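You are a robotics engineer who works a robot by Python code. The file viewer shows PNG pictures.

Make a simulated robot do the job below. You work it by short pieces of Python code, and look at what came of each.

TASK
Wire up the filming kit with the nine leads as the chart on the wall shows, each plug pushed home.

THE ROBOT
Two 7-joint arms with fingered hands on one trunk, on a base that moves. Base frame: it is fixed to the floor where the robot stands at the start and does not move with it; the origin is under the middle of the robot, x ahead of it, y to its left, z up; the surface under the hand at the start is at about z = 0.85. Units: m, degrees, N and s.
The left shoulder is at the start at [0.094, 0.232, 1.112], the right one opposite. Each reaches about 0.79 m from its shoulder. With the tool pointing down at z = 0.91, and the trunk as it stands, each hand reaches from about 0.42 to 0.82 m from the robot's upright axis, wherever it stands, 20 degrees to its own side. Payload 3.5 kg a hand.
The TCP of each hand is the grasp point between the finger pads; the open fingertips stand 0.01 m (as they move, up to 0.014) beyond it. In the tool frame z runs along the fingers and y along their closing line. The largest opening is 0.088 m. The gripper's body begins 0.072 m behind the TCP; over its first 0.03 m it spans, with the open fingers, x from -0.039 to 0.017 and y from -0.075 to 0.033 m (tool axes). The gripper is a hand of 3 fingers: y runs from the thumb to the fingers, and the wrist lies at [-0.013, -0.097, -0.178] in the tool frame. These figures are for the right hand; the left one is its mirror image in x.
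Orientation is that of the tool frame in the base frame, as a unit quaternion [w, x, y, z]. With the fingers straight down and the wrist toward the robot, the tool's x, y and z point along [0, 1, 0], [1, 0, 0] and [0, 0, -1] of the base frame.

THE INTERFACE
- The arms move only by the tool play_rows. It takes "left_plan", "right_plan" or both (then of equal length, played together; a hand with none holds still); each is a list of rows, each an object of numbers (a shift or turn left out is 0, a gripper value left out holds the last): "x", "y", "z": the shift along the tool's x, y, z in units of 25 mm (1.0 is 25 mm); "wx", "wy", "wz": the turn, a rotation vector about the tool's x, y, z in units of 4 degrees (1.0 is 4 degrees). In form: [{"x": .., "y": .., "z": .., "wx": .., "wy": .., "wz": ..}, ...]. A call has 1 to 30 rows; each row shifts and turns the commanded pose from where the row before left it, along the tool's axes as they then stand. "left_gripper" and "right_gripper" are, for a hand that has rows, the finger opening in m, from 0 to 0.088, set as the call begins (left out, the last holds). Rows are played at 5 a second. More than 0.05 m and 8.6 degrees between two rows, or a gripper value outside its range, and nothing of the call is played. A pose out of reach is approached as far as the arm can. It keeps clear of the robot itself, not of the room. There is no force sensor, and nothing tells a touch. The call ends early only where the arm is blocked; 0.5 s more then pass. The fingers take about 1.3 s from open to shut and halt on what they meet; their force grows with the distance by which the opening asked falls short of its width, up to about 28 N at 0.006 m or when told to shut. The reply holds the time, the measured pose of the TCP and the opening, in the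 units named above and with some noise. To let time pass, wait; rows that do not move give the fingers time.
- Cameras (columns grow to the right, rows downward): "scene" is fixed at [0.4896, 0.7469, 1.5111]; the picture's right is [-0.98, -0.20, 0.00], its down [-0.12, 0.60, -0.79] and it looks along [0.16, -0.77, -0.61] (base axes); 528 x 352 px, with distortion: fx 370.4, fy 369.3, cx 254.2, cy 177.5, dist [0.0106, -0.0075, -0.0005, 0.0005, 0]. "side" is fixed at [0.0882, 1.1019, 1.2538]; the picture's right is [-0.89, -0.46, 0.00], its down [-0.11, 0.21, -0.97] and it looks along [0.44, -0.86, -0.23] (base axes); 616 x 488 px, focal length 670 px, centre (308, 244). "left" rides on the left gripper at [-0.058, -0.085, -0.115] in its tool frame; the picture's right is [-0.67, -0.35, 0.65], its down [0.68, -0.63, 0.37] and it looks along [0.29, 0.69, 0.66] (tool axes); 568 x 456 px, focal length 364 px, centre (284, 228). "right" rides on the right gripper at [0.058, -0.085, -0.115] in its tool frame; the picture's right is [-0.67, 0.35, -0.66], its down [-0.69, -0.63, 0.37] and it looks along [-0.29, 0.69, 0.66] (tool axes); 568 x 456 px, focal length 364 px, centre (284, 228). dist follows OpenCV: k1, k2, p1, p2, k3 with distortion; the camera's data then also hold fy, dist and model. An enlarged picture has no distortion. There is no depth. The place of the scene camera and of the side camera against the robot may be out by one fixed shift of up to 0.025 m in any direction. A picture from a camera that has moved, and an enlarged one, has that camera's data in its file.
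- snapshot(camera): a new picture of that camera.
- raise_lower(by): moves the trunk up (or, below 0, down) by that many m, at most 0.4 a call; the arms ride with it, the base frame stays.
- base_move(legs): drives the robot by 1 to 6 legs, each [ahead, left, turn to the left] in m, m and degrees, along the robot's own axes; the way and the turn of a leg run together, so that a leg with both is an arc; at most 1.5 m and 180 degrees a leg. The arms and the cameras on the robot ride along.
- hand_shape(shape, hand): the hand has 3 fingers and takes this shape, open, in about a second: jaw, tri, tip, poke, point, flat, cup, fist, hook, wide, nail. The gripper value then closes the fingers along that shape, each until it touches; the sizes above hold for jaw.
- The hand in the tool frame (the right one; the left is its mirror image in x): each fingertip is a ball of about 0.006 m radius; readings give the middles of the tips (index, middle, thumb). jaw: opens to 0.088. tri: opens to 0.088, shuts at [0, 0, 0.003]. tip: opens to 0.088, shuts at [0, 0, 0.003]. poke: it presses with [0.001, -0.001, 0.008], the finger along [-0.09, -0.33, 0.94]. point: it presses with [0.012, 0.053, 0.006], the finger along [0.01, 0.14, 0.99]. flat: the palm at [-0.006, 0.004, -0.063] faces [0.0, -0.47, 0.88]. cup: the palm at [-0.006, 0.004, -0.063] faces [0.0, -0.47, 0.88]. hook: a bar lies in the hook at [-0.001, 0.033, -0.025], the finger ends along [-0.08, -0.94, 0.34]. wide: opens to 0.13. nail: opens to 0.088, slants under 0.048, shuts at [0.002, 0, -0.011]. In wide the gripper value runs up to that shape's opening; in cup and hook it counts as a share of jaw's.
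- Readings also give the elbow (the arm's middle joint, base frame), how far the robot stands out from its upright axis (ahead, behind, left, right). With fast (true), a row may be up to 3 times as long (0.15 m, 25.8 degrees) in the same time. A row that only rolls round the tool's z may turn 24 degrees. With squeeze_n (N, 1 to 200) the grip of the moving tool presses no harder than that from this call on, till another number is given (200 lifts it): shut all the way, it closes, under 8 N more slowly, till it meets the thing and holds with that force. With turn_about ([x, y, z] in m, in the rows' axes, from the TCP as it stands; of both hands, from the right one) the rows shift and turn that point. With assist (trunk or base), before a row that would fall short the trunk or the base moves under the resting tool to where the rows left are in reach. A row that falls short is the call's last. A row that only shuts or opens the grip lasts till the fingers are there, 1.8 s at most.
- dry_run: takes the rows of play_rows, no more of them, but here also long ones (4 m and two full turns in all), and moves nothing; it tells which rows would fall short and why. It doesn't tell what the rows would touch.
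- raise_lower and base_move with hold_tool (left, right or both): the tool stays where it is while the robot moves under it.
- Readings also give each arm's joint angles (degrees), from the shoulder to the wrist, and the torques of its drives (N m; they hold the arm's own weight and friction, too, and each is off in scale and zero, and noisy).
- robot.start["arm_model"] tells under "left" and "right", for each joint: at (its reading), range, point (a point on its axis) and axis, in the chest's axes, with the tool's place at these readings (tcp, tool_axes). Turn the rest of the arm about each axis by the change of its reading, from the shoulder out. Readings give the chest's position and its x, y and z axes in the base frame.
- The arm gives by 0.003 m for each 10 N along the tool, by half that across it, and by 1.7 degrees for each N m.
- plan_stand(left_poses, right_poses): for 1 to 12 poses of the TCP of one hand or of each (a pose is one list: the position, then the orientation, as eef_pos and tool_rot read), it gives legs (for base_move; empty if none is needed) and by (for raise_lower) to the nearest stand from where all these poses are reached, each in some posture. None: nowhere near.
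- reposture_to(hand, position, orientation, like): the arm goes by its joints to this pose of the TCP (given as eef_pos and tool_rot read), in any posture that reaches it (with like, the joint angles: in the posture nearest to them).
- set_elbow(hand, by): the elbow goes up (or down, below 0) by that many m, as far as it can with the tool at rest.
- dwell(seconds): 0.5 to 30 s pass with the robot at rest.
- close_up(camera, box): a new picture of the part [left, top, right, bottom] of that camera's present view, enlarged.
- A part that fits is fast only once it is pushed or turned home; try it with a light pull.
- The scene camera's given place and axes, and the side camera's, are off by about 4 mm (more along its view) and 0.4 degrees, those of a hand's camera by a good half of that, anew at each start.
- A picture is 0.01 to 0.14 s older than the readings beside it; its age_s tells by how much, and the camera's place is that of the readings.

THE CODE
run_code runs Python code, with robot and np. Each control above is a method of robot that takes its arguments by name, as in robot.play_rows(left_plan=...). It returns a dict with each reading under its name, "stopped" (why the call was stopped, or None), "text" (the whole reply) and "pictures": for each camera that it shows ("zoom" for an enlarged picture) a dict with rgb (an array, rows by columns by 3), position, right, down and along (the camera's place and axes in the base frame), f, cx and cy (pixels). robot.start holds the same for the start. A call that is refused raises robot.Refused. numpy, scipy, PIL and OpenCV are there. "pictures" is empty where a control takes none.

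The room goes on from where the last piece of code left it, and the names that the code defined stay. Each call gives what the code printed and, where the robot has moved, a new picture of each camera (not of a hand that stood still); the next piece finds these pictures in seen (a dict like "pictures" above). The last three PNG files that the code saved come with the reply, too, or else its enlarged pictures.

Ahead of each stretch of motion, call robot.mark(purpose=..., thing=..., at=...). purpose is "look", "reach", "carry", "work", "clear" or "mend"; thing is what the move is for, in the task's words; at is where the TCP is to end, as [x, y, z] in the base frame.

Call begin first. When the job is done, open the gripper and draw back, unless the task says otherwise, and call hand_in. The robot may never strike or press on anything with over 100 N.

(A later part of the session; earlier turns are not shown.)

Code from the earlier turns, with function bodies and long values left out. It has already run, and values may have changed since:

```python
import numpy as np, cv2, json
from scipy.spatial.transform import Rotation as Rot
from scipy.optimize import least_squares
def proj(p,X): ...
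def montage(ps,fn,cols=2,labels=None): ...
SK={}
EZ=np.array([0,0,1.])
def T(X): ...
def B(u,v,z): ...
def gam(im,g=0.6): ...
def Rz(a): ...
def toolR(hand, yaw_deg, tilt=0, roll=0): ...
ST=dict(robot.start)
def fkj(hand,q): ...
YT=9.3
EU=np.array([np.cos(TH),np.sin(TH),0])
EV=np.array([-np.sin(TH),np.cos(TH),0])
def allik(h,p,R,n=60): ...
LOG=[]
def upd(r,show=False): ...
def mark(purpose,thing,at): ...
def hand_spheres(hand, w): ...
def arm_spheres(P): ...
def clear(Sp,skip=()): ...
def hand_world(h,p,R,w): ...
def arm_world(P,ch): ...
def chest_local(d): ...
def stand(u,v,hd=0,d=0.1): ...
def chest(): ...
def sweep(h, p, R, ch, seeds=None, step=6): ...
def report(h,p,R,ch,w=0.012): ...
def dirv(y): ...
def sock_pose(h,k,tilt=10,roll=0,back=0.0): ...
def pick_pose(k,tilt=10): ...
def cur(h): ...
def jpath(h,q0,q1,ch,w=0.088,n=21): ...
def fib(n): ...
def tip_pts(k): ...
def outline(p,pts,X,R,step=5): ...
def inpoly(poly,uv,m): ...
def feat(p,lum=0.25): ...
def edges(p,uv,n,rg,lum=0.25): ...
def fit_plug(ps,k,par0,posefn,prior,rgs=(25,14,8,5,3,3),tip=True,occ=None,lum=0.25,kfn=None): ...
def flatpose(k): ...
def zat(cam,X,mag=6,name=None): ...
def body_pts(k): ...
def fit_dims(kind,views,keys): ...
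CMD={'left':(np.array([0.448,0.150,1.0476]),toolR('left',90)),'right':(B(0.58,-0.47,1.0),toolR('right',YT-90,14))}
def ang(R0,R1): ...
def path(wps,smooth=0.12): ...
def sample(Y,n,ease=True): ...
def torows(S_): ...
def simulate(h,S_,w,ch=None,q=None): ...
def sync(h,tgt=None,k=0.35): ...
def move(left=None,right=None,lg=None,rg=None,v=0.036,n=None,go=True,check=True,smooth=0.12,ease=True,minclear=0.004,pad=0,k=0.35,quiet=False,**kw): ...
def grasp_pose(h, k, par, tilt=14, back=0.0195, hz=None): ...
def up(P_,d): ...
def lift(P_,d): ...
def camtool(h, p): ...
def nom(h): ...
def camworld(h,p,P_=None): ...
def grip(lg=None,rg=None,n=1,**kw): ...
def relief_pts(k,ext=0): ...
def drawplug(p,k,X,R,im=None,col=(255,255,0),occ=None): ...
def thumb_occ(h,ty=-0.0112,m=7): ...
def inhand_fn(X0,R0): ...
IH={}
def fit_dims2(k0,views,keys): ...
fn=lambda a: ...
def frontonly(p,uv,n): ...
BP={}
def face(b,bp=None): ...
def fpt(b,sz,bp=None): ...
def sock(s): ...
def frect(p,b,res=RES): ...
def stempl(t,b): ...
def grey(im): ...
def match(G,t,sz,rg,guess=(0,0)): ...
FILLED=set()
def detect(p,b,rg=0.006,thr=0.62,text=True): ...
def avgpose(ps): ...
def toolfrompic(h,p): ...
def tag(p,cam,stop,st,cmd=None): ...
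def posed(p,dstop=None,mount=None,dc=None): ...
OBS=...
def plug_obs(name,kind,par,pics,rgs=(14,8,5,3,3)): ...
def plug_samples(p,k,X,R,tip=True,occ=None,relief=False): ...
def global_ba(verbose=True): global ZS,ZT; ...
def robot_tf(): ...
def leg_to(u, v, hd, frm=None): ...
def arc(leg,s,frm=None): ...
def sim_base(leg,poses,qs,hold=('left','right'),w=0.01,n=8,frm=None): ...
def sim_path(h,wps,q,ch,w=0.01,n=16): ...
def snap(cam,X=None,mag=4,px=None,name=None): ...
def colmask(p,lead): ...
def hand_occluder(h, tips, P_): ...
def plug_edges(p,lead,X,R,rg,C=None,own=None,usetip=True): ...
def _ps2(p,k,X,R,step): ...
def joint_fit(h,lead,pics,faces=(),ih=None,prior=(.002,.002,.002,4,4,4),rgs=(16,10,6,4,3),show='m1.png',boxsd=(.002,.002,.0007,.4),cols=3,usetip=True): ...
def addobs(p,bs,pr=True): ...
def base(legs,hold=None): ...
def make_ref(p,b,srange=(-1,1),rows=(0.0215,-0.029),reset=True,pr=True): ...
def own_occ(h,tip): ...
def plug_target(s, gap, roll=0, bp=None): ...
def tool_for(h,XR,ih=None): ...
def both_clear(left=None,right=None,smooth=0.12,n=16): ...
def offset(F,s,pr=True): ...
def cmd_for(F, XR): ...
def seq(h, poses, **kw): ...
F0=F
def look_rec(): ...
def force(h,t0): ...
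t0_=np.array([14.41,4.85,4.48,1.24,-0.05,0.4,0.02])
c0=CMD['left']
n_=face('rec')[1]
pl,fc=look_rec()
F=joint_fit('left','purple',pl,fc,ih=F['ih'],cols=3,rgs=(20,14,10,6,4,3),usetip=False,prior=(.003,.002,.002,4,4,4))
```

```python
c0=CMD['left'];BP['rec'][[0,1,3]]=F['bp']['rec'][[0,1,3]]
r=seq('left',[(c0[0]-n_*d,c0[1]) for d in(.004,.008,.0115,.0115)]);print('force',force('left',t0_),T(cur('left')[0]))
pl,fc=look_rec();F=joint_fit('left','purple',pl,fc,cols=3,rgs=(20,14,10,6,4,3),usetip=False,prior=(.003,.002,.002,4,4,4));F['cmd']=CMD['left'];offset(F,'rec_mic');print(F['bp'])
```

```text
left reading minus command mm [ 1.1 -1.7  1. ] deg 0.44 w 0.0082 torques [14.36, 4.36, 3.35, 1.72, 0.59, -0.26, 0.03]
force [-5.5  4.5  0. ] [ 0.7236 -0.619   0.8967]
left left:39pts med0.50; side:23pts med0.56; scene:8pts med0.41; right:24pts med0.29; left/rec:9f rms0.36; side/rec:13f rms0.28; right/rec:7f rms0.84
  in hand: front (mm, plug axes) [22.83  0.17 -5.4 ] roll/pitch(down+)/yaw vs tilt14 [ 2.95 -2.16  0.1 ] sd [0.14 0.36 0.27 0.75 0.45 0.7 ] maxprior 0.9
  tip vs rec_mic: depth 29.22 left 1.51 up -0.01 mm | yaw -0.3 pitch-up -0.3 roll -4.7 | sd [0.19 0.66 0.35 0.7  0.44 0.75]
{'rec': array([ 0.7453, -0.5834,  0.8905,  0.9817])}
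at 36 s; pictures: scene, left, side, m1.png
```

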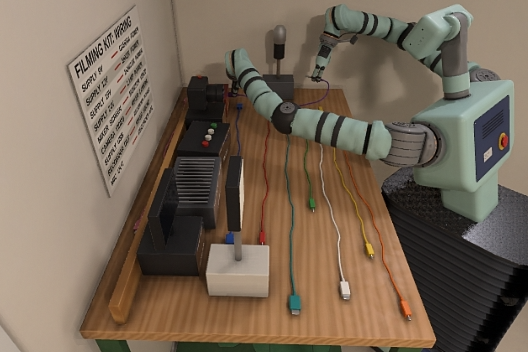

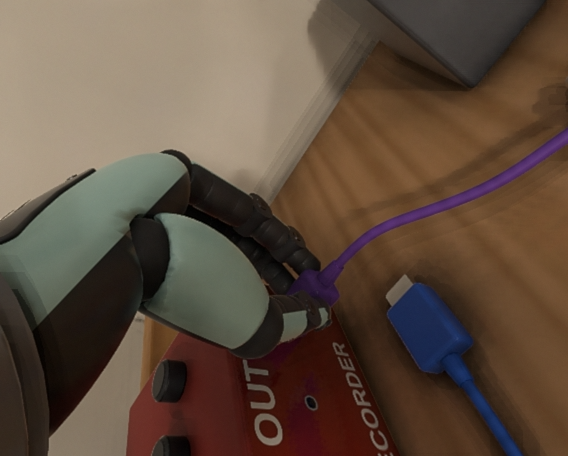

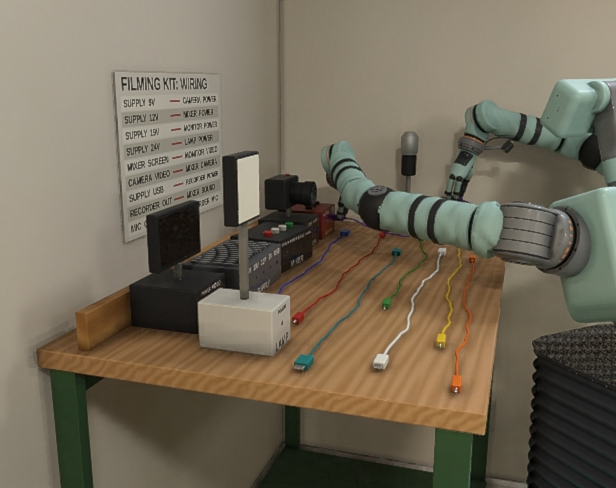

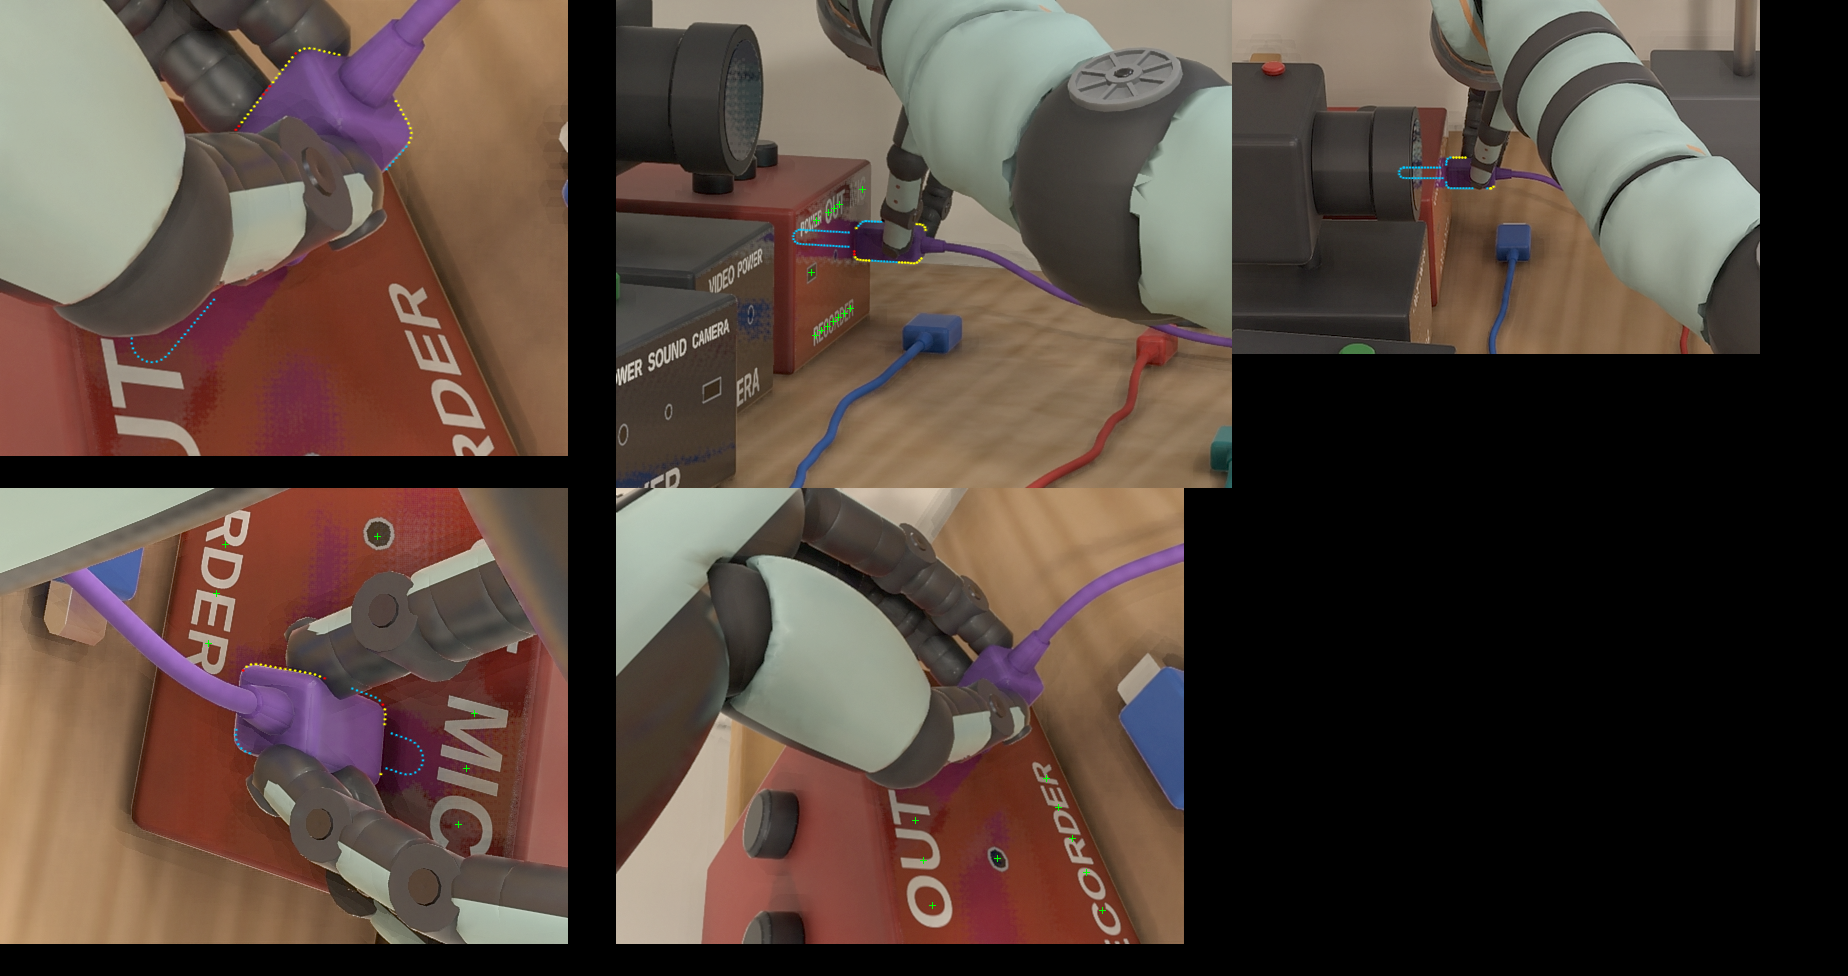

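```python
BP['rec'][[0,1,3]]=F['bp']['rec'][[0,1,3]];FILLED.add('rec_mic');OBS=[o for o in OBS];MOVED={'rec'}
Rn=toolR('right',0,14).T;IH['right']=(Rn@np.array([0.0215,0.001,-0.005]),Rn@Rz(3))
pR=CMD['right'][0]+0.015*EU
pl=[snap('right',px=(275,320),mag=3.2),snap('side',pR,6),snap('scene',pR,6)]
F=joint_fit('right','purple',pl,prior=(.003,.003,.003,6,6,6),rgs=(24,16,10,6,4,3,3));IH['right']=F['ih']
pm=snap('right',px=(250,420),mag=3.5);addobs(pm,['mic']);montage([gam(frect(posed(pm),'mic'))],'m2.png',1)
```

```text
right right:56pts med0.35; side:24pts med0.91; scene:18pts med0.74
  in hand: front (mm, plug axes) [20.43  0.13 -5.7 ] roll/pitch(down+)/yaw vs tilt14 [-2.85  3.    3.2 ] sd [0.25 0.28 0.34 1.1  0.35 0.29] maxprior 1.8
right mic [] 0 text
at 36 s; pictures: m1.png, m2.png
```

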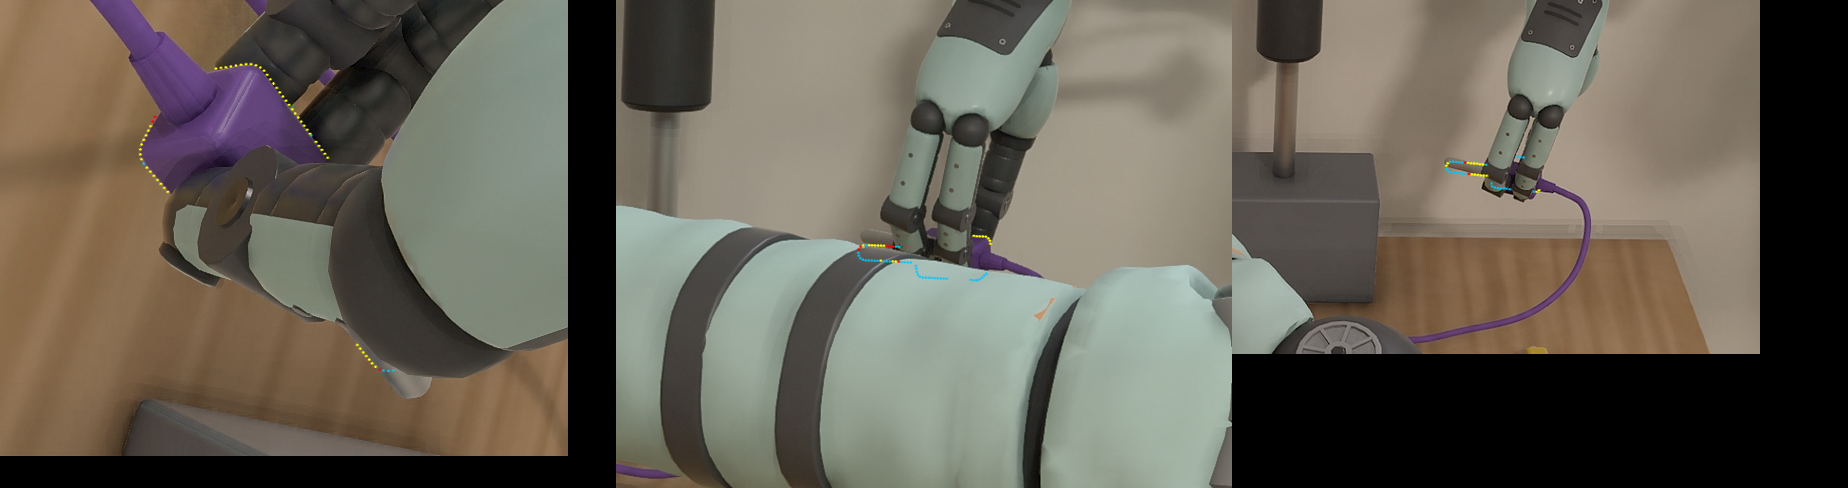

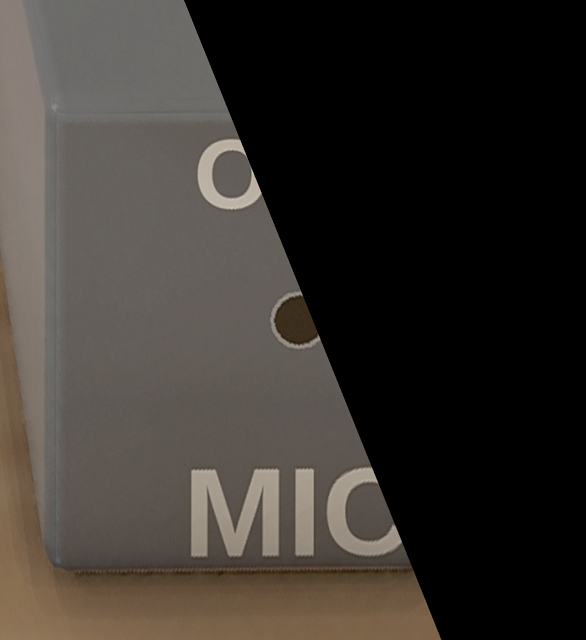

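```python
def seed(h,lead,clicks,ih=None,prior=(.002,.002,.002,3,6,6)):
    # clicks: (picture, point in plug frame, pixel)
    X0,R0=ih or IH[h];own=[c[0] for c in clicks if c[0]['cam']==h];tp=own[0]['tool'] if own else CMD[h];prior=np.array(prior)
    def f(z):
        Xi,Ri=inhand_fn(X0,R0)(z*prior)
        return np.concatenate([(proj(posed(p),tp[0]+tp[1]@(Xi+Ri@np.array(pt)))-uv)/(3 if p['cam']==h else 2) for p,pt,uv in clicks]+[z])
    so=least_squares(f,np.zeros(6));print('seed',(so.x*prior*[1e3,1e3,1e3,1,1,1]).round(1),so.fun[:-6].round(1));return inhand_fn(X0,R0)(so.x*prior)
tc=[0.0295-0.0032,0,0];rear=[-0.03,0,0];ih=(Rn@np.array([0.0215,0.001,-0.005]),Rn@Rz(3))
ih=seed('right','purple',[(pl[0],tc,(411,378)),(pl[1],tc,(253,238)),(pl[2],tc,(221,164)),(pl[0],rear,(188,108))],ih)
F=joint_fit('right','purple',pl,ih=ih,prior=(.002,.002,.002,4,3,3),rgs=(10,6,4,3,3));IH['right']=F['ih']
```

```text
seed [-1.2 -3.4  1.6  0.  -2.8 -3.9] [-1.1 -0.5 -0.8 -1.5 -2.  -0.3 -0.1 -0.2]
right right:71pts med0.26; side:28pts med0.19; scene:30pts med0.45
  in hand: front (mm, plug axes) [20.72 -1.69 -3.38] roll/pitch(down+)/yaw vs tilt14 [-2.22 -3.   -1.69] sd [0.19 0.2  0.24 1.29 0.19 0.18] maxprior 0.4
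at 36 s; pictures: m1.png
```

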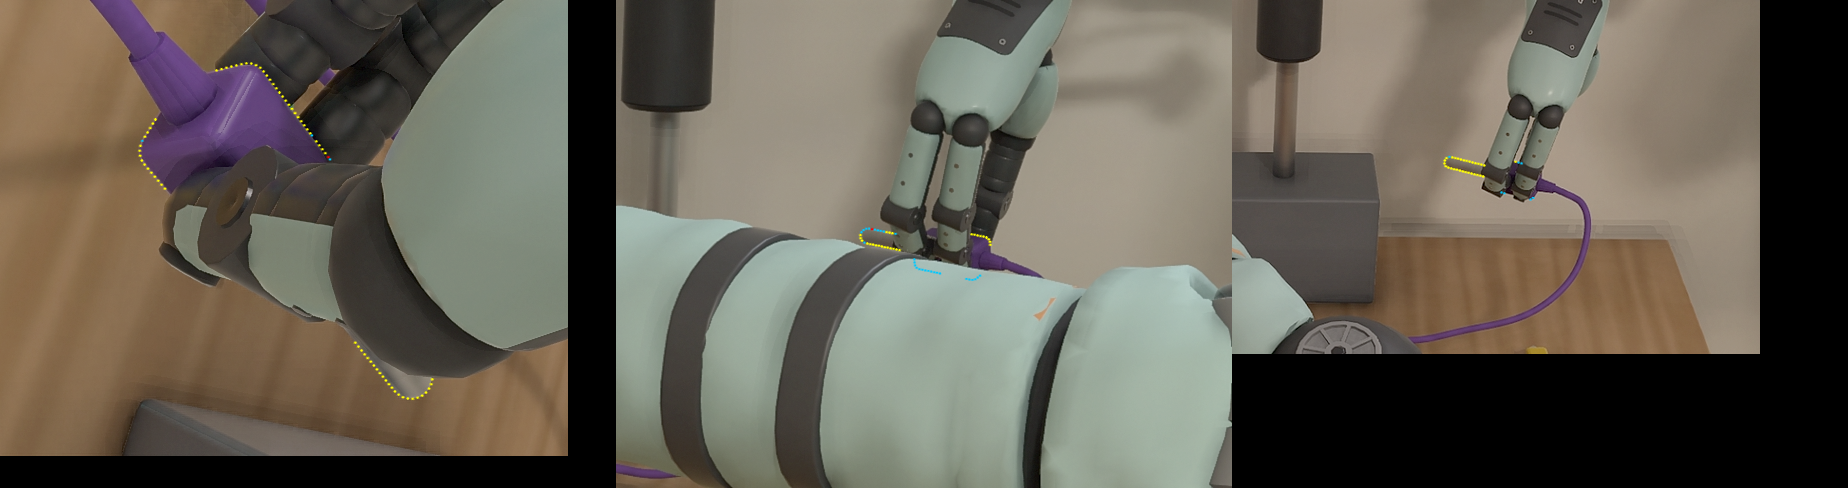

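```python
c0=CMD['left'];stop_=(B(0.6395,-0.697,0.897),toolR('left',YT,-6,-28))
wL=[(c0[0]-0.012*EU+0.03*EZ,c0[1]),(B(0.675,-0.665,0.935),toolR('left',YT,4,-18)),(stop_[0]+0.012*EU+0.008*EZ,stop_[1]),stop_]
preR=tool_for('right',plug_target('mic',0.0295+0.008,-34));preR2=tool_for('right',plug_target('mic',0.0295+0.02,-30))
wR=[(preR2[0]+0.02*EZ+0.02*EV,preR2[1]),preR]
print(both_clear(wL,wR));move(left=wL,right=wR,lg=0.026,go=False)
print(clear(hand_world('left',*stop_,0.0),('table',)),clear(hand_world('left',*stop_,0.026),('table',)))
sim_path('right',[CMD['right']]+wR+[tool_for('right',plug_target('mic',-0.022,-34))],ST['right_joint angles'],chest())
```

```text
(0.128, 16)
left: hand (0.0065, 'mic', 16, 8) arm (0.0257, 'lens', 12, 0) joint margin (43, 4, 6) ikerr 0.0001 end [ 94.  43. -38.  49. 115. -58. -18.] sw -121
right: hand (0.0425, 'mic', 0, 8) arm (0.0205, 'sidewall', 5, 0) joint margin (21, 5, 3) ikerr 0.0001 end [ 120.   30.  -70.   53.  137. -112.  -56.] sw 86
8 rows; ['every row is in reach']
(0.0055, 'mic', 17) (0.0065, 'mic', 16)
  right: hand (-0.0073, 'mic', 26, 16) arm (0.0205, 'sidewall', 5, 0) joint margin (12, 4, 14) ikerr 0.0141 end [ 120.    7.  -27.   18.   96. -123.  -68.] sw -53
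at 36 s; pictures: scene, side
```

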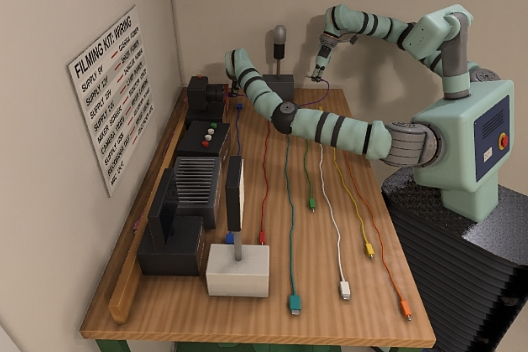

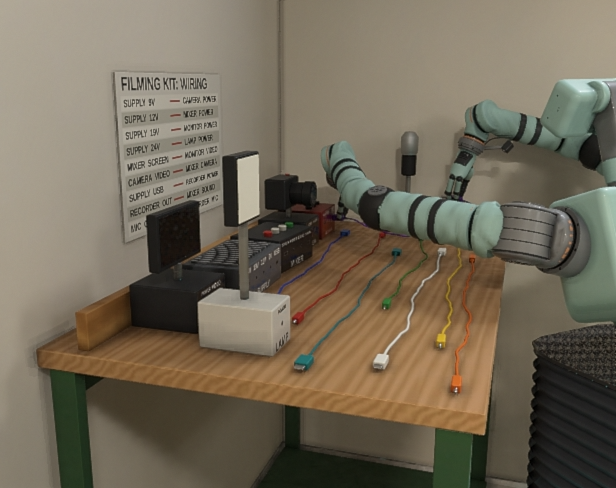

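```python
for roll in(-46,-55):
    preR=tool_for('right',plug_target('mic',0.0295+0.008,roll));preR2=tool_for('right',plug_target('mic',0.0295+0.02,roll+8))
    wR=[(preR2[0]+0.02*EZ+0.02*EV,preR2[1]),preR]
    for g in(-0.012,-0.02): sim_path('right',[CMD['right']]+wR+[tool_for('right',plug_target('mic',g,roll))],ST['right_joint angles'],chest())
    print(robot.dry_run(right_plan=torows(sample(path([CMD['right']]+wR+[tool_for('right',plug_target('mic',-0.02,roll))])[0],20,False)))['text'].split('\n')[0])
```

```text
right: hand (-0.0061, 'mic', 1, 16) arm (0.0205, 'sidewall', 5, 0) joint margin (23, 5, 0) ikerr 0.0002 end [ 124.   14.  -73.   31.  125. -111.  -64.] sw 83
  right: hand (-0.007, 'mic', 2, 15) arm (0.0205, 'sidewall', 5, 0) joint margin (17, 4, 16) ikerr 0.0002 end [ 126.    8.  -72.   19.  125. -111.  -70.] sw 83
every row is in reach
  right: hand (-0.0061, 'mic', 1, 16) arm (0.0205, 'sidewall', 5, 0) joint margin (23, 5, 0) ikerr 0.0001 end [ 124.   15.  -77.   40.  119. -109.  -58.] sw 78
  right: hand (-0.0072, 'mic', 4, 16) arm (0.0205, 'sidewall', 5, 0) joint margin (23, 5, 0) ikerr 0.0001 end [ 125.   12.  -76.   33.  118. -109.  -62.] sw 79
every row is in reach
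at 36 s; pictures: scene, side
```

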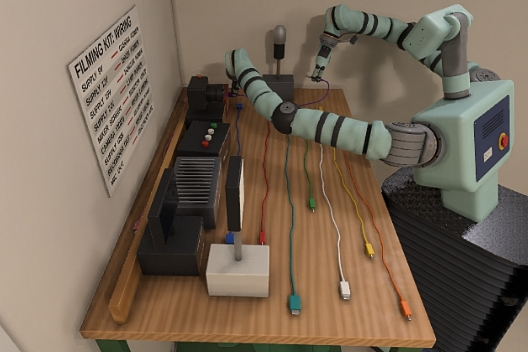

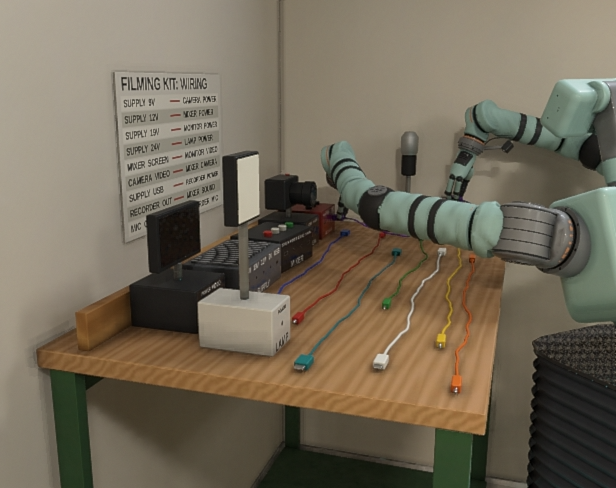

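```python
roll=-50;preR=tool_for('right',plug_target('mic',0.0295+0.008,roll));preR2=tool_for('right',plug_target('mic',0.0295+0.02,roll+8))
wR=[(preR2[0]+0.02*EZ+0.02*EV,preR2[1]),preR]
mark('clear','purple lead',c0[0]+0.03*EZ);grip(lg=0.026);sync('left',CMD['left'],0.5);c0=CMD['left']
stop_=(B(0.6385,-0.700,0.895),toolR('left',YT+4,-5,-28))
wL=[(c0[0]-0.012*EU+0.03*EZ,c0[1]),(B(0.675,-0.665,0.935),toolR('left',YT,4,-18)),(stop_[0]+0.014*EU+0.008*EZ,stop_[1]),stop_]
mark('carry','purple lead',preR[0])
r=move(left=wL,right=wR,n=11,pad=1,minclear=0.002)
if r:
    pl=[snap('right',px=(285,325),mag=3.0),snap('side',SK['mic']-0.02*EU,6),snap('scene',SK['mic']-0.02*EU,6)];pw=snap('right',px=(310,335),mag=1.8)
    montage([gam(p['rgb']) for p in pl+[pw,snap('left',px=(300,300),mag=2),snap('side',SK['rec_mic'],6)]],'m1.png',3)
```

```text
left w 0.0263 [[-0.0046, 0.0191, 0.0029], [0.008, 0.0196, 0.003], [0.0003, -0.02, 0.0017]] at [ 0.722  -0.6186  0.8951] vs cmd mm [-0.4 -1.4 -0.6]
left: hand (0.0061, 'mic', 16, 11) arm (0.0259, 'lens', 12, 0) joint margin (44, 4, 0) ikerr 0.0002 end [ 93.  45. -41.  56. 108. -52. -10.] sw -117
right: hand (0.0425, 'mic', 0, 11) arm (0.0194, 'sidewall', 5, 0) joint margin (23, 5, 0) ikerr 0.0001 end [ 122.   30.  -76.   63.  125. -110.  -49.] sw 79
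11 rows; ['every row is in reach']
left at [ 0.6382 -0.7008  0.8939] err mm [-0.3 -0.8 -1.1] deg 0.12 w 0.0262 q [93.5, 47.0, -42.9, 57.7, 108.6, -51.0, -8.8] elbow [ 0.5342 -0.273   0.947 ]
right at [ 0.4431 -0.6979  0.8938] err mm [-0.3  2.1  1.2] deg 0.16 w 0.0073 q [123.6, 30.2, -77.5, 64.7, 126.2, -109.4, -47.8] elbow [ 0.1401 -0.6792  1.0555]
at 40 s; pictures: scene, right, left, side, m1.png
```

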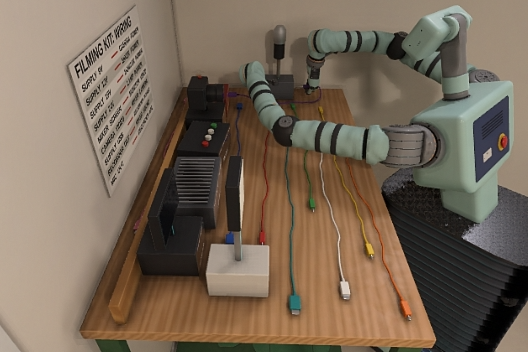

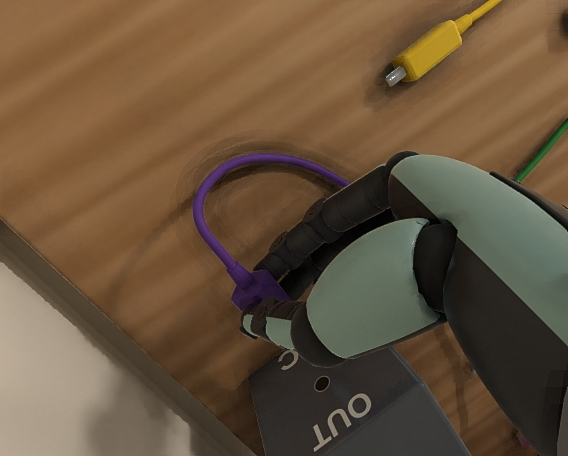

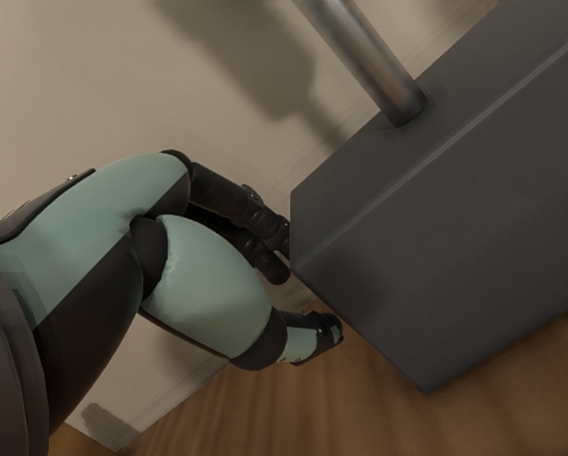

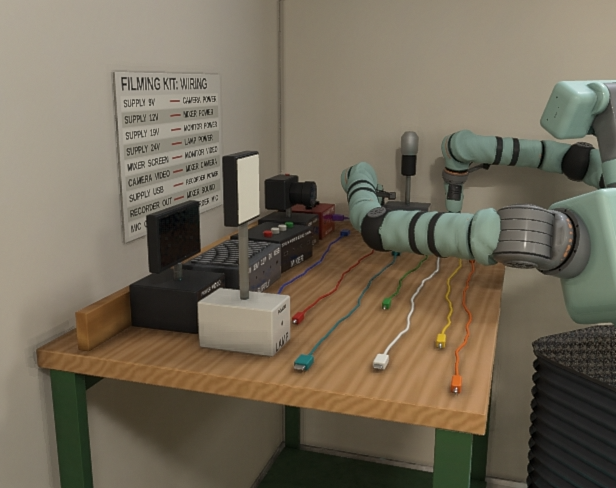

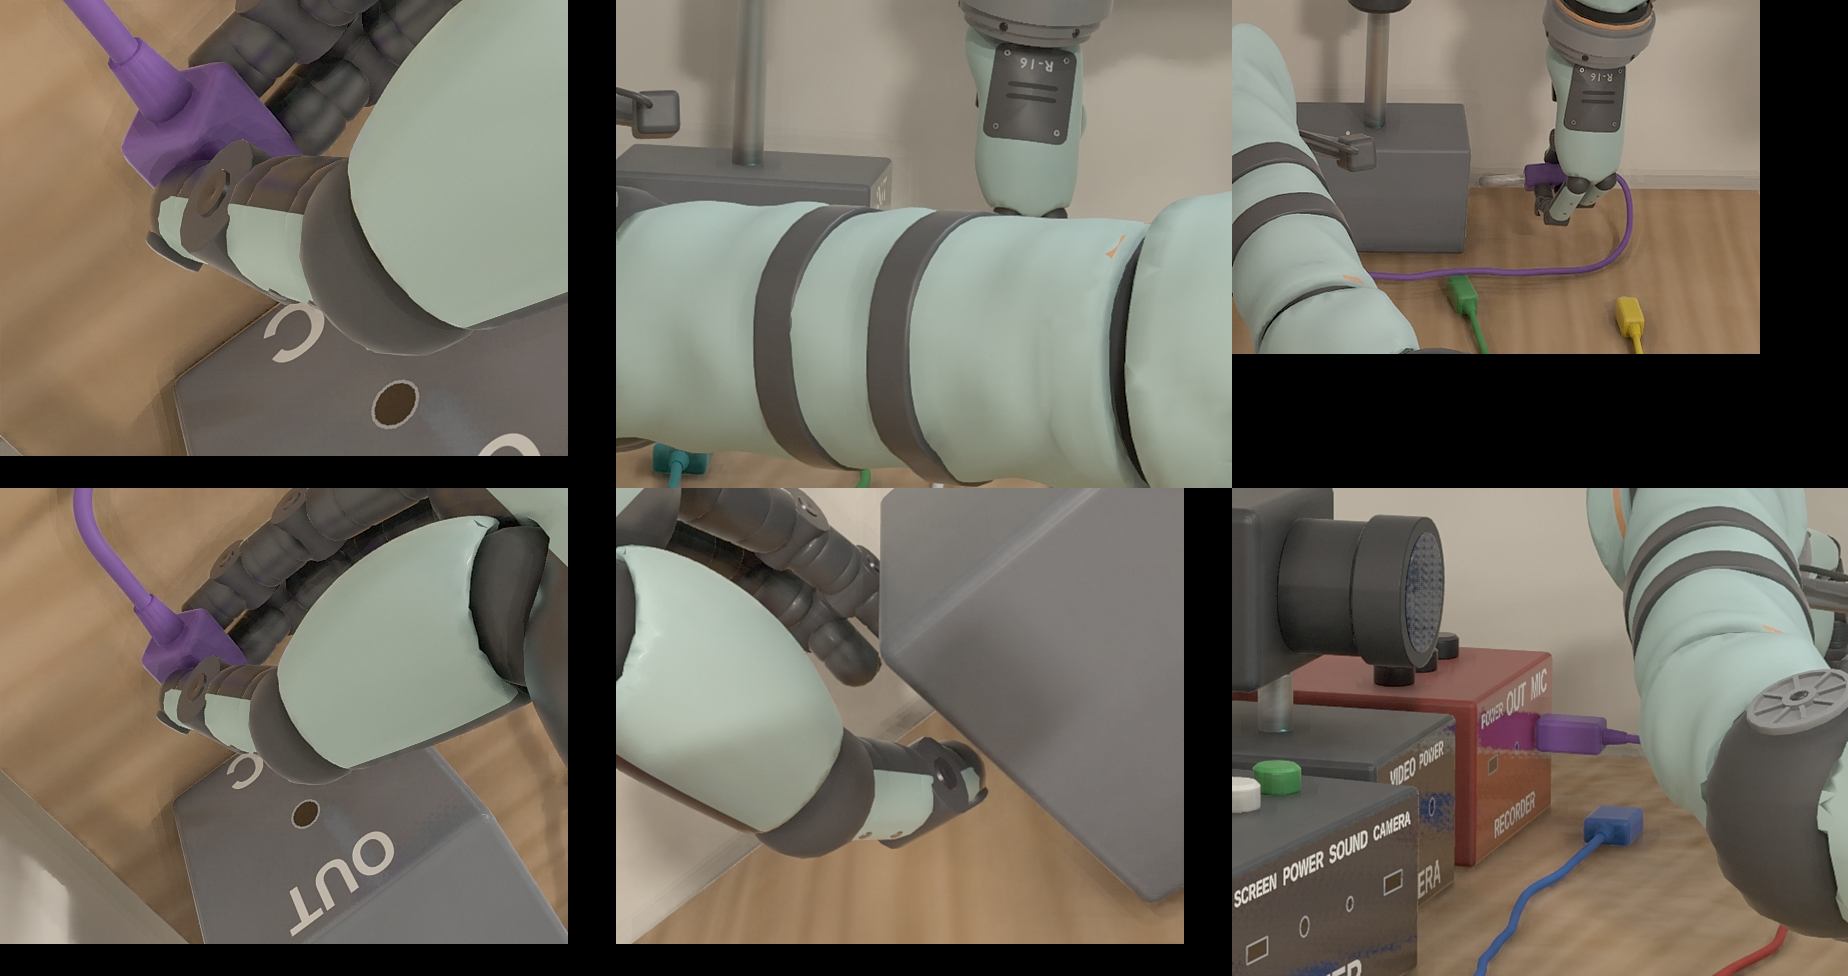

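```python
addobs(pw,['mic']);make_ref(pw,'mic',rows=(0.0215,))
pz=snap('right',px=(312,362),mag=6)
F=joint_fit('right','purple',[pl[0],pz,pl[2]],[(pw,'mic')],prior=(.0015,.0015,.0015,3,2,2),rgs=(12,8,6,4,3,3),cols=2,boxsd=(.001,.001,.0005,.3));F['cmd']=CMD['right'];offset(F,'mic');print(F['bp'],BP['mic'])
im=gam(pl[2]['rgb']).copy();q=posed(pl[2],F['ds']['scene'])
for sz in[(0.036,-0.0395),(0.036,0.0305),(-0.036,0.0305),(0,0)]:
    a=proj(q,fpt('mic',sz,F['bp']['mic']));cv2.drawMarker(im,(int(round(a[0])),int(round(a[1]))),(0,255,0),cv2.MARKER_CROSS,5,1)
montage([cv2.resize(im[80:280,180:400],None,fx=3,fy=3),cv2.resize(np.clip((pz['rgb'].astype(float)-40)*3,0,255).astype(np.uint8),None,fx=1.3,fy=1.3)],'m2.png')
```

```text
right mic [('mic', 0.85, [-1.4, 0.1])] 0 text
mic 3 patches; anchor [-1.44  0.1 ] [[-1.44, 0.1]]
right right:42pts med0.29; right:10pts med0.83; scene:33pts med0.36; right/mic:4f rms0.02
  in hand: front (mm, plug axes) [21.07 -0.24 -3.25] roll/pitch(down+)/yaw vs tilt14 [-3.6  -2.65  2.8 ] sd [0.26 0.3  0.33 1.27 0.3  0.24] maxprior 0.9
  tip vs mic: depth -8.37 left 4.98 up -2.29 mm | yaw 2.9 pitch-up -3.5 roll -50.9 | sd [0.71 0.19 0.65 0.34 0.37 1.27]
{'mic': array([ 0.5015, -0.7049,  0.8904,  0.0015])} [ 0.5015 -0.704   0.8904 -0.    ]
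at 40 s; pictures: m1.png, m2.png
```

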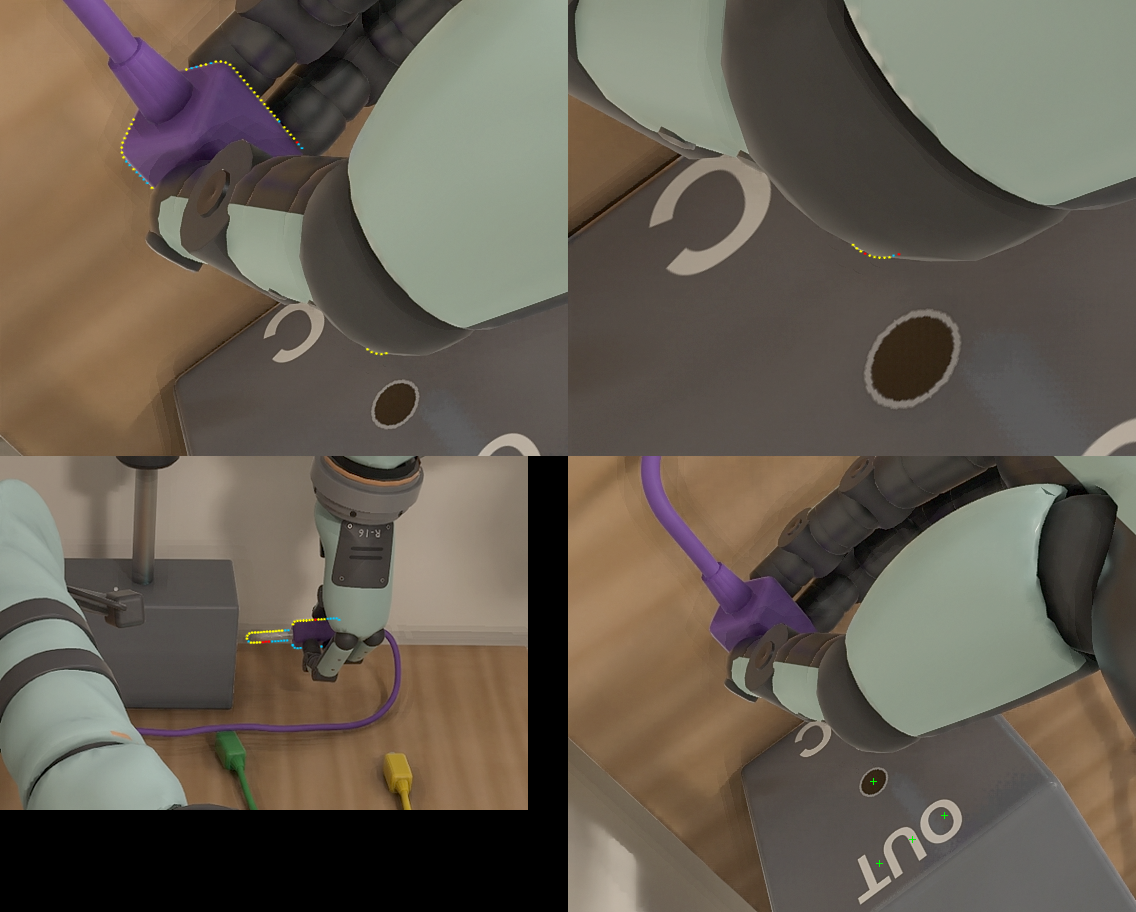

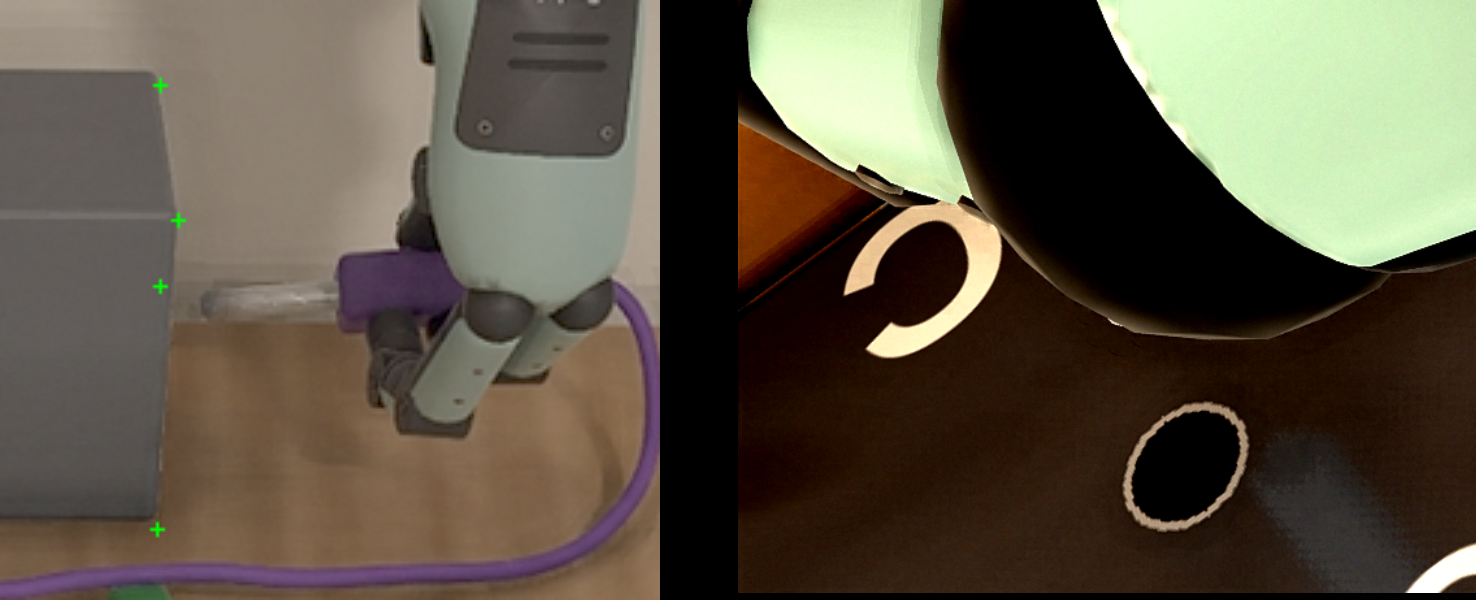

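```python
_detect=detect
def detect(p,b,rg=0.006,thr=0.62,text=True):
    if b in p.get('manual',{}): return [(np.array(sz),np.array(uv,float),1,'m',np.zeros(2)) for sz,uv in p['manual'][b]]
    return _detect(p,b,rg,thr,text)
pl[2]['manual']={'mic':[((0.0369,0.0299),(238.7,151.0)),((-0.0369,0.0299),(232.6,103.0)),((0.0369,-0.0389),(231.5,252.0))]}
F=joint_fit('right','purple',[pl[0],pl[2]],[(pw,'mic'),(pl[2],'mic')],ih=F['ih'],prior=(.002,.002,.002,3,3,3),rgs=(8,6,4,3,3),cols=3,boxsd=(.0015,.0015,.0005,.4));F['cmd']=CMD['right'];offset(F,'mic');print(F['bp'],F['ds'])
```

```text
right right:44pts med0.30; scene:34pts med0.33; right/mic:4f rms0.06; scene/mic:3f rms2.97
  in hand: front (mm, plug axes) [21.1 -0.2 -3.4] roll/pitch(down+)/yaw vs tilt14 [-4.07 -2.41  2.82] sd [0.29 0.31 0.36 1.23 0.49 0.3 ] maxprior 0.8
  tip vs mic: depth -8.57 left 4.85 up -2.34 mm | yaw 2.7 pitch-up -3.7 roll -51.4 | sd [0.46 0.28 0.54 0.43 0.5  1.22]
{'mic': array([ 0.5016, -0.7051,  0.8904,  0.0205])} {'right': array([-0.0001,  0.0003,  0.0001,  0.    , -0.0002,  0.0001]), 'scene': array([ 0.    ,  0.    , -0.0001,  0.0001,  0.0001,  0.    ])}
at 40 s; pictures: m1.png
```

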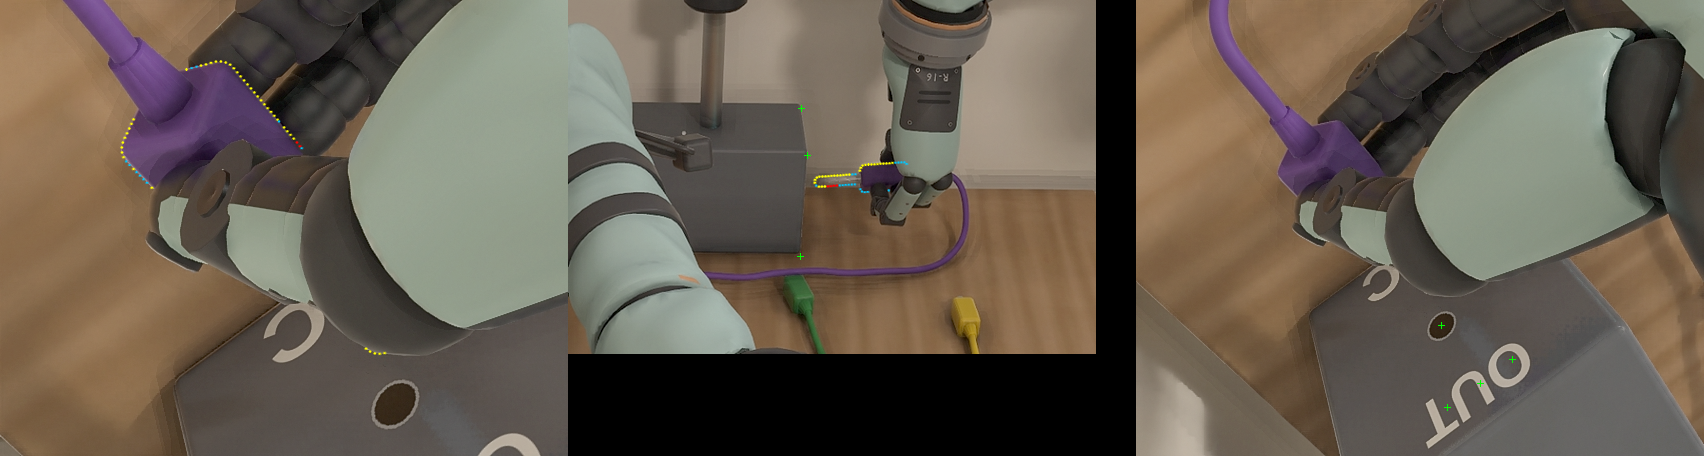

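```python
import inspect
JF=r'''
def joint_fit(h,lead,pics,faces=(),ih=None,prior=(.002,.002,.002,4,4,4),rgs=(16,10,6,4,3),show='m1.png',boxsd=(.002,.002,.0007,.4),cols=3,usetip=True,clicks=(),pr=True):
    X0,R0=ih or IH[h];allp=list(pics)+[f[0] for f in faces];own=[p for p in allp if p['cam']==h];tool0=own[0]['tool'] if own else CMD[h]
    cams=sorted({p['cam'] for p in allp}|{h});bl=sorted({f[1] for f in faces})
    s6=lambda a,b:np.r_[[a]*3,[np.radians(b)]*3]
    pri=np.r_[prior,np.concatenate([s6(.0012,.06) if c in('scene','side') else s6(.0009,.14) for c in cams]),np.tile(boxsd,len(bl))];nc=6+6*len(cams)
    def un(z):
        x=z*pri;ds={c:x[6+6*i:12+6*i] for i,c in enumerate(cams)};Xi,Ri=inhand_fn(X0,R0)(x[:6]);d=ds[h]
        tp=(tool0[0]+d[:3],Rot.from_rotvec(d[3:]).as_matrix()@tool0[1])
        return ds,(Xi,Ri),tp,(tp[0]+tp[1]@Xi,tp[1]@Ri),{b:BP[b]+x[nc+4*i:nc+4*i+4] for i,b in enumerate(bl)}
    FD=[]
    for p,b in faces:
        d=detect(posed(p),b)
        if d: FD.append((p,b,np.array([o[0] for o in d]),np.array([o[1] for o in d]),[o[3] for o in d]))
    z=np.zeros(len(pri));tips=ST[h+'_fingertips'];D=[]
    def f(z):
        ds,_,tp,(X,R),bp=un(z);r=[np.zeros(0)];r2=[np.zeros(0)];Q={id(p):posed(p,ds[p['cam']]) for p in allp}
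        for p,P3,t,n,ist,_ in D:
            if len(P3): r.append(np.where(ist,0.7,1)*np.sum((np.atleast_2d(proj(Q[id(p)],P3@R.T+X))-t)*n,1)/1.2)
        for p,b,sz,uv,_ in FD: r2.append((np.atleast_2d(proj(Q[id(p)],fpt(b,sz,bp[b])))-uv).ravel()/0.7)
        for p,pt,uv in clicks: r2.append((proj(Q[id(p)],X+R@np.array(pt))-uv)/2.0)
        r=np.concatenate(r);c=max(1,rg/5);r2=np.concatenate(r2)
        return np.r_[np.sign(r)*c*np.sqrt(np.log1p((r/c)**2)),np.sign(r2)*np.sqrt(8*(np.sqrt(1+r2**2/4)-1)),z]
    rg=5
    if FD or clicks: z=least_squares(f,z).x
    for rg in rgs:
        ds,_,tp,(X,R),bp=un(z);C=hand_occluder(h,tips,tp);D=[]
        for p in pics:
            q=posed(p,ds[p['cam']]);far=p['cam'] in('scene','side')
            e=plug_edges(q,lead,X,R,max(2.5,rg*(0.6 if far else 1)),C,own_occ(h,tips[2]) if p['cam']==h else None,usetip and (rg<12 or p['cam']!=h))
            if p.get('keep') is not None and len(e[0]):
                m=p['keep'](e[1]);e=tuple(a[m] for a in e[:4])+(e[4],)
            for kk in q:
                if kk.startswith('_'): p[kk]=q[kk]
            D.append((p,)+e)
        so=least_squares(f,z);z=so.x
    ds,ihp,tp,(X,R),bp=un(z);ims=[];txt=[];nin=0
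    for p,P3,t,n,ist,bad in D:
        q=posed(p,ds[p['cam']]);im=gam(p['rgb'],0.7).copy()
        if len(P3):
            uv=np.atleast_2d(proj(q,P3@R.T+X));e=np.sum((uv-t)*n,1);txt.append(f"{p['cam']}:{len(e)}pts med{np.median(abs(e)):.2f}");nin+=np.exp(-e**2/2).sum()
            for (a,b),ee in zip(uv,e): cv2.circle(im,(int(a*16),int(b*16)),11,(255,255,0) if abs(ee)<1.5 else (255,0,0),-1,cv2.LINE_AA,4)
        for a,b in bad: cv2.circle(im,(int(a*16),int(b*16)),9,(0,200,255),-1,cv2.LINE_AA,4)
        for pf,b,sz,uv,_ in FD:
            if pf is p:
                for a in np.atleast_2d(proj(q,fpt(b,sz,bp[b]))): cv2.drawMarker(im,(int(round(a[0])),int(round(a[1]))),(0,255,0),cv2.MARKER_CROSS,7,1)
        ims.append(im)
    for p,b,sz,uv,nm in FD:
        q=posed(p,ds[p['cam']]);pr_=np.atleast_2d(proj(q,fpt(b,sz,bp[b])));txt.append(f"{p['cam']}/{b}:{len(sz)}f rms{np.sqrt(((pr_-uv)**2).mean()):.2f}")
        if not any(p is a for a in pics):
            im=gam(p['rgb'],0.7).copy()
            for a in pr_: cv2.drawMarker(im,(int(round(a[0])),int(round(a[1]))),(0,255,0),cv2.MARKER_CROSS,7,1)
            ims.append(im)
    if show: montage(ims,show,cols)
    cov=np.linalg.inv(so.jac.T@so.jac);Rn=toolR(h,0,TILT[h]).T;e=np.degrees(Rot.from_matrix(Rn.T@ihp[1]).as_rotvec())
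    msg=h+' '+'; '.join(txt)+f"\n  in hand: front mm {(Rn.T@ihp[0]*1000).round(1)} roll/pitch-down/yaw {e.round(1)} maxprior {np.abs(z[6:]).max():.1f} score {nin-0.5*(z@z):.0f}"
    if pr: print(msg)
    return dict(ih=ihp,tool=tp,plug=(X,R),bp=bp,un=un,z=z,cov=cov,FD=FD,ds=ds,h=h,lead=lead,cmd=CMD[h],score=nin-0.5*(z@z),ims=ims,msg=msg)
'''
exec(JF);TILT={'left':14,'right':14}
F=joint_fit('right','purple',[pl[0],pl[2]],[(pw,'mic'),(pl[2],'mic')],ih=F['ih'],prior=(.002,.002,.002,3,3,3),rgs=(10,8,6,4,3,3),cols=3,boxsd=(.0015,.0015,.0005,.4));offset(F,'mic');print(F['bp'],F['ds'])
```

```text
right right:48pts med0.50; scene:30pts med0.51; right/mic:4f rms0.32; scene/mic:3f rms0.75
  in hand: front mm [21.5  0.4 -4.3] roll/pitch-down/yaw [-4.7 -1.9  2.9] maxprior 1.1 score 57
  tip vs mic: depth -6.50 left 4.15 up -5.11 mm | yaw 2.2 pitch-up -4.2 roll -52.0 | sd [0.48 0.27 0.47 0.42 0.56 1.25]
{'mic': array([ 0.5006, -0.705 ,  0.8908,  0.0291])} {'right': array([ 0.0005,  0.0003, -0.001 ,  0.0001,  0.0002, -0.0002]), 'scene': array([-0.0005,  0.0001, -0.0007,  0.0009,  0.0005, -0.0004])}
at 40 s; pictures: m1.png
```

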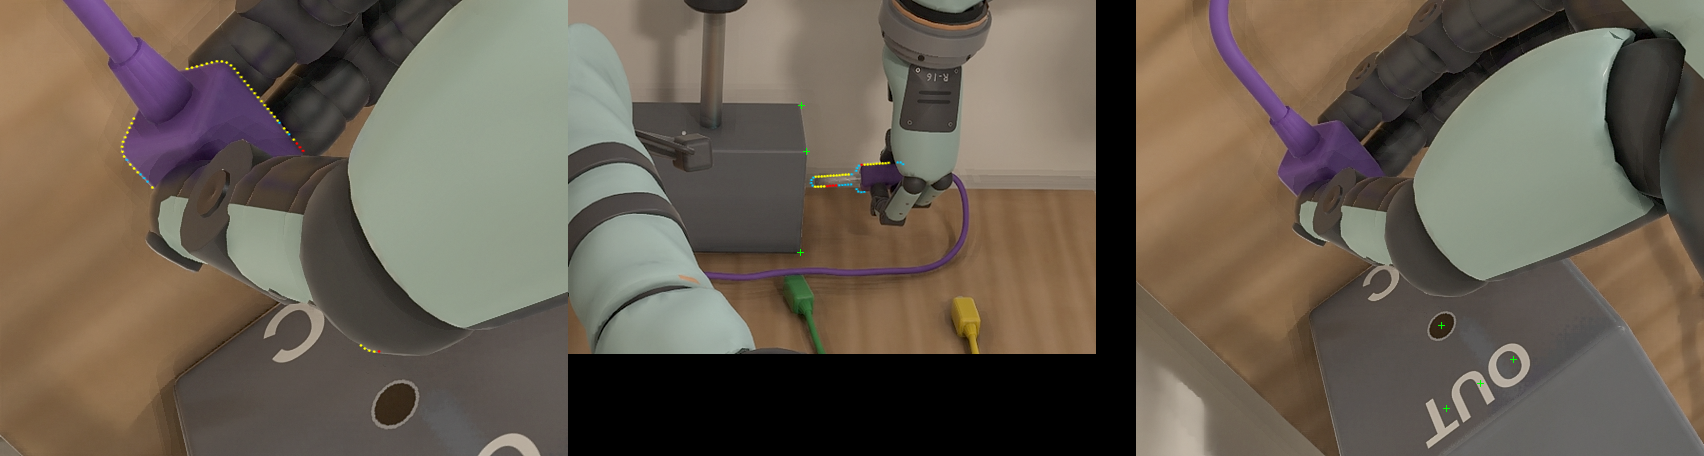

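```python
old=pl;r=upd(robot.dwell(seconds=0.6));print(ST['right_fingertips'],T(cur('right')[0]))
pl=[snap('right',px=(285,325),mag=3.0),snap('side',SK['mic']-0.02*EU,6),snap('scene',SK['mic']-0.02*EU,6)];pw=snap('right',px=(310,335),mag=1.8)
ims=[np.dstack([gam(a['rgb'])[...,1],gam(b['rgb'])[...,1],gam(b['rgb'])[...,1]]) for a,b in[(old[0],pl[0]),(old[2],pl[2])]]
montage([ims[0],cv2.resize(ims[1][80:280,180:400],None,fx=3,fy=3)],'m1.png')
q=posed(pw);montage([gam(frect(q,'mic'))],'m2.png',1)
```

```text
[[0.0046, 0.0097, 0.0026], [-0.0092, 0.0114, 0.0027], [-0.0013, -0.0114, 0.0016]] [ 0.4432 -0.6978  0.8938]
at 41 s; pictures: scene, side, m1.png, m2.png
```

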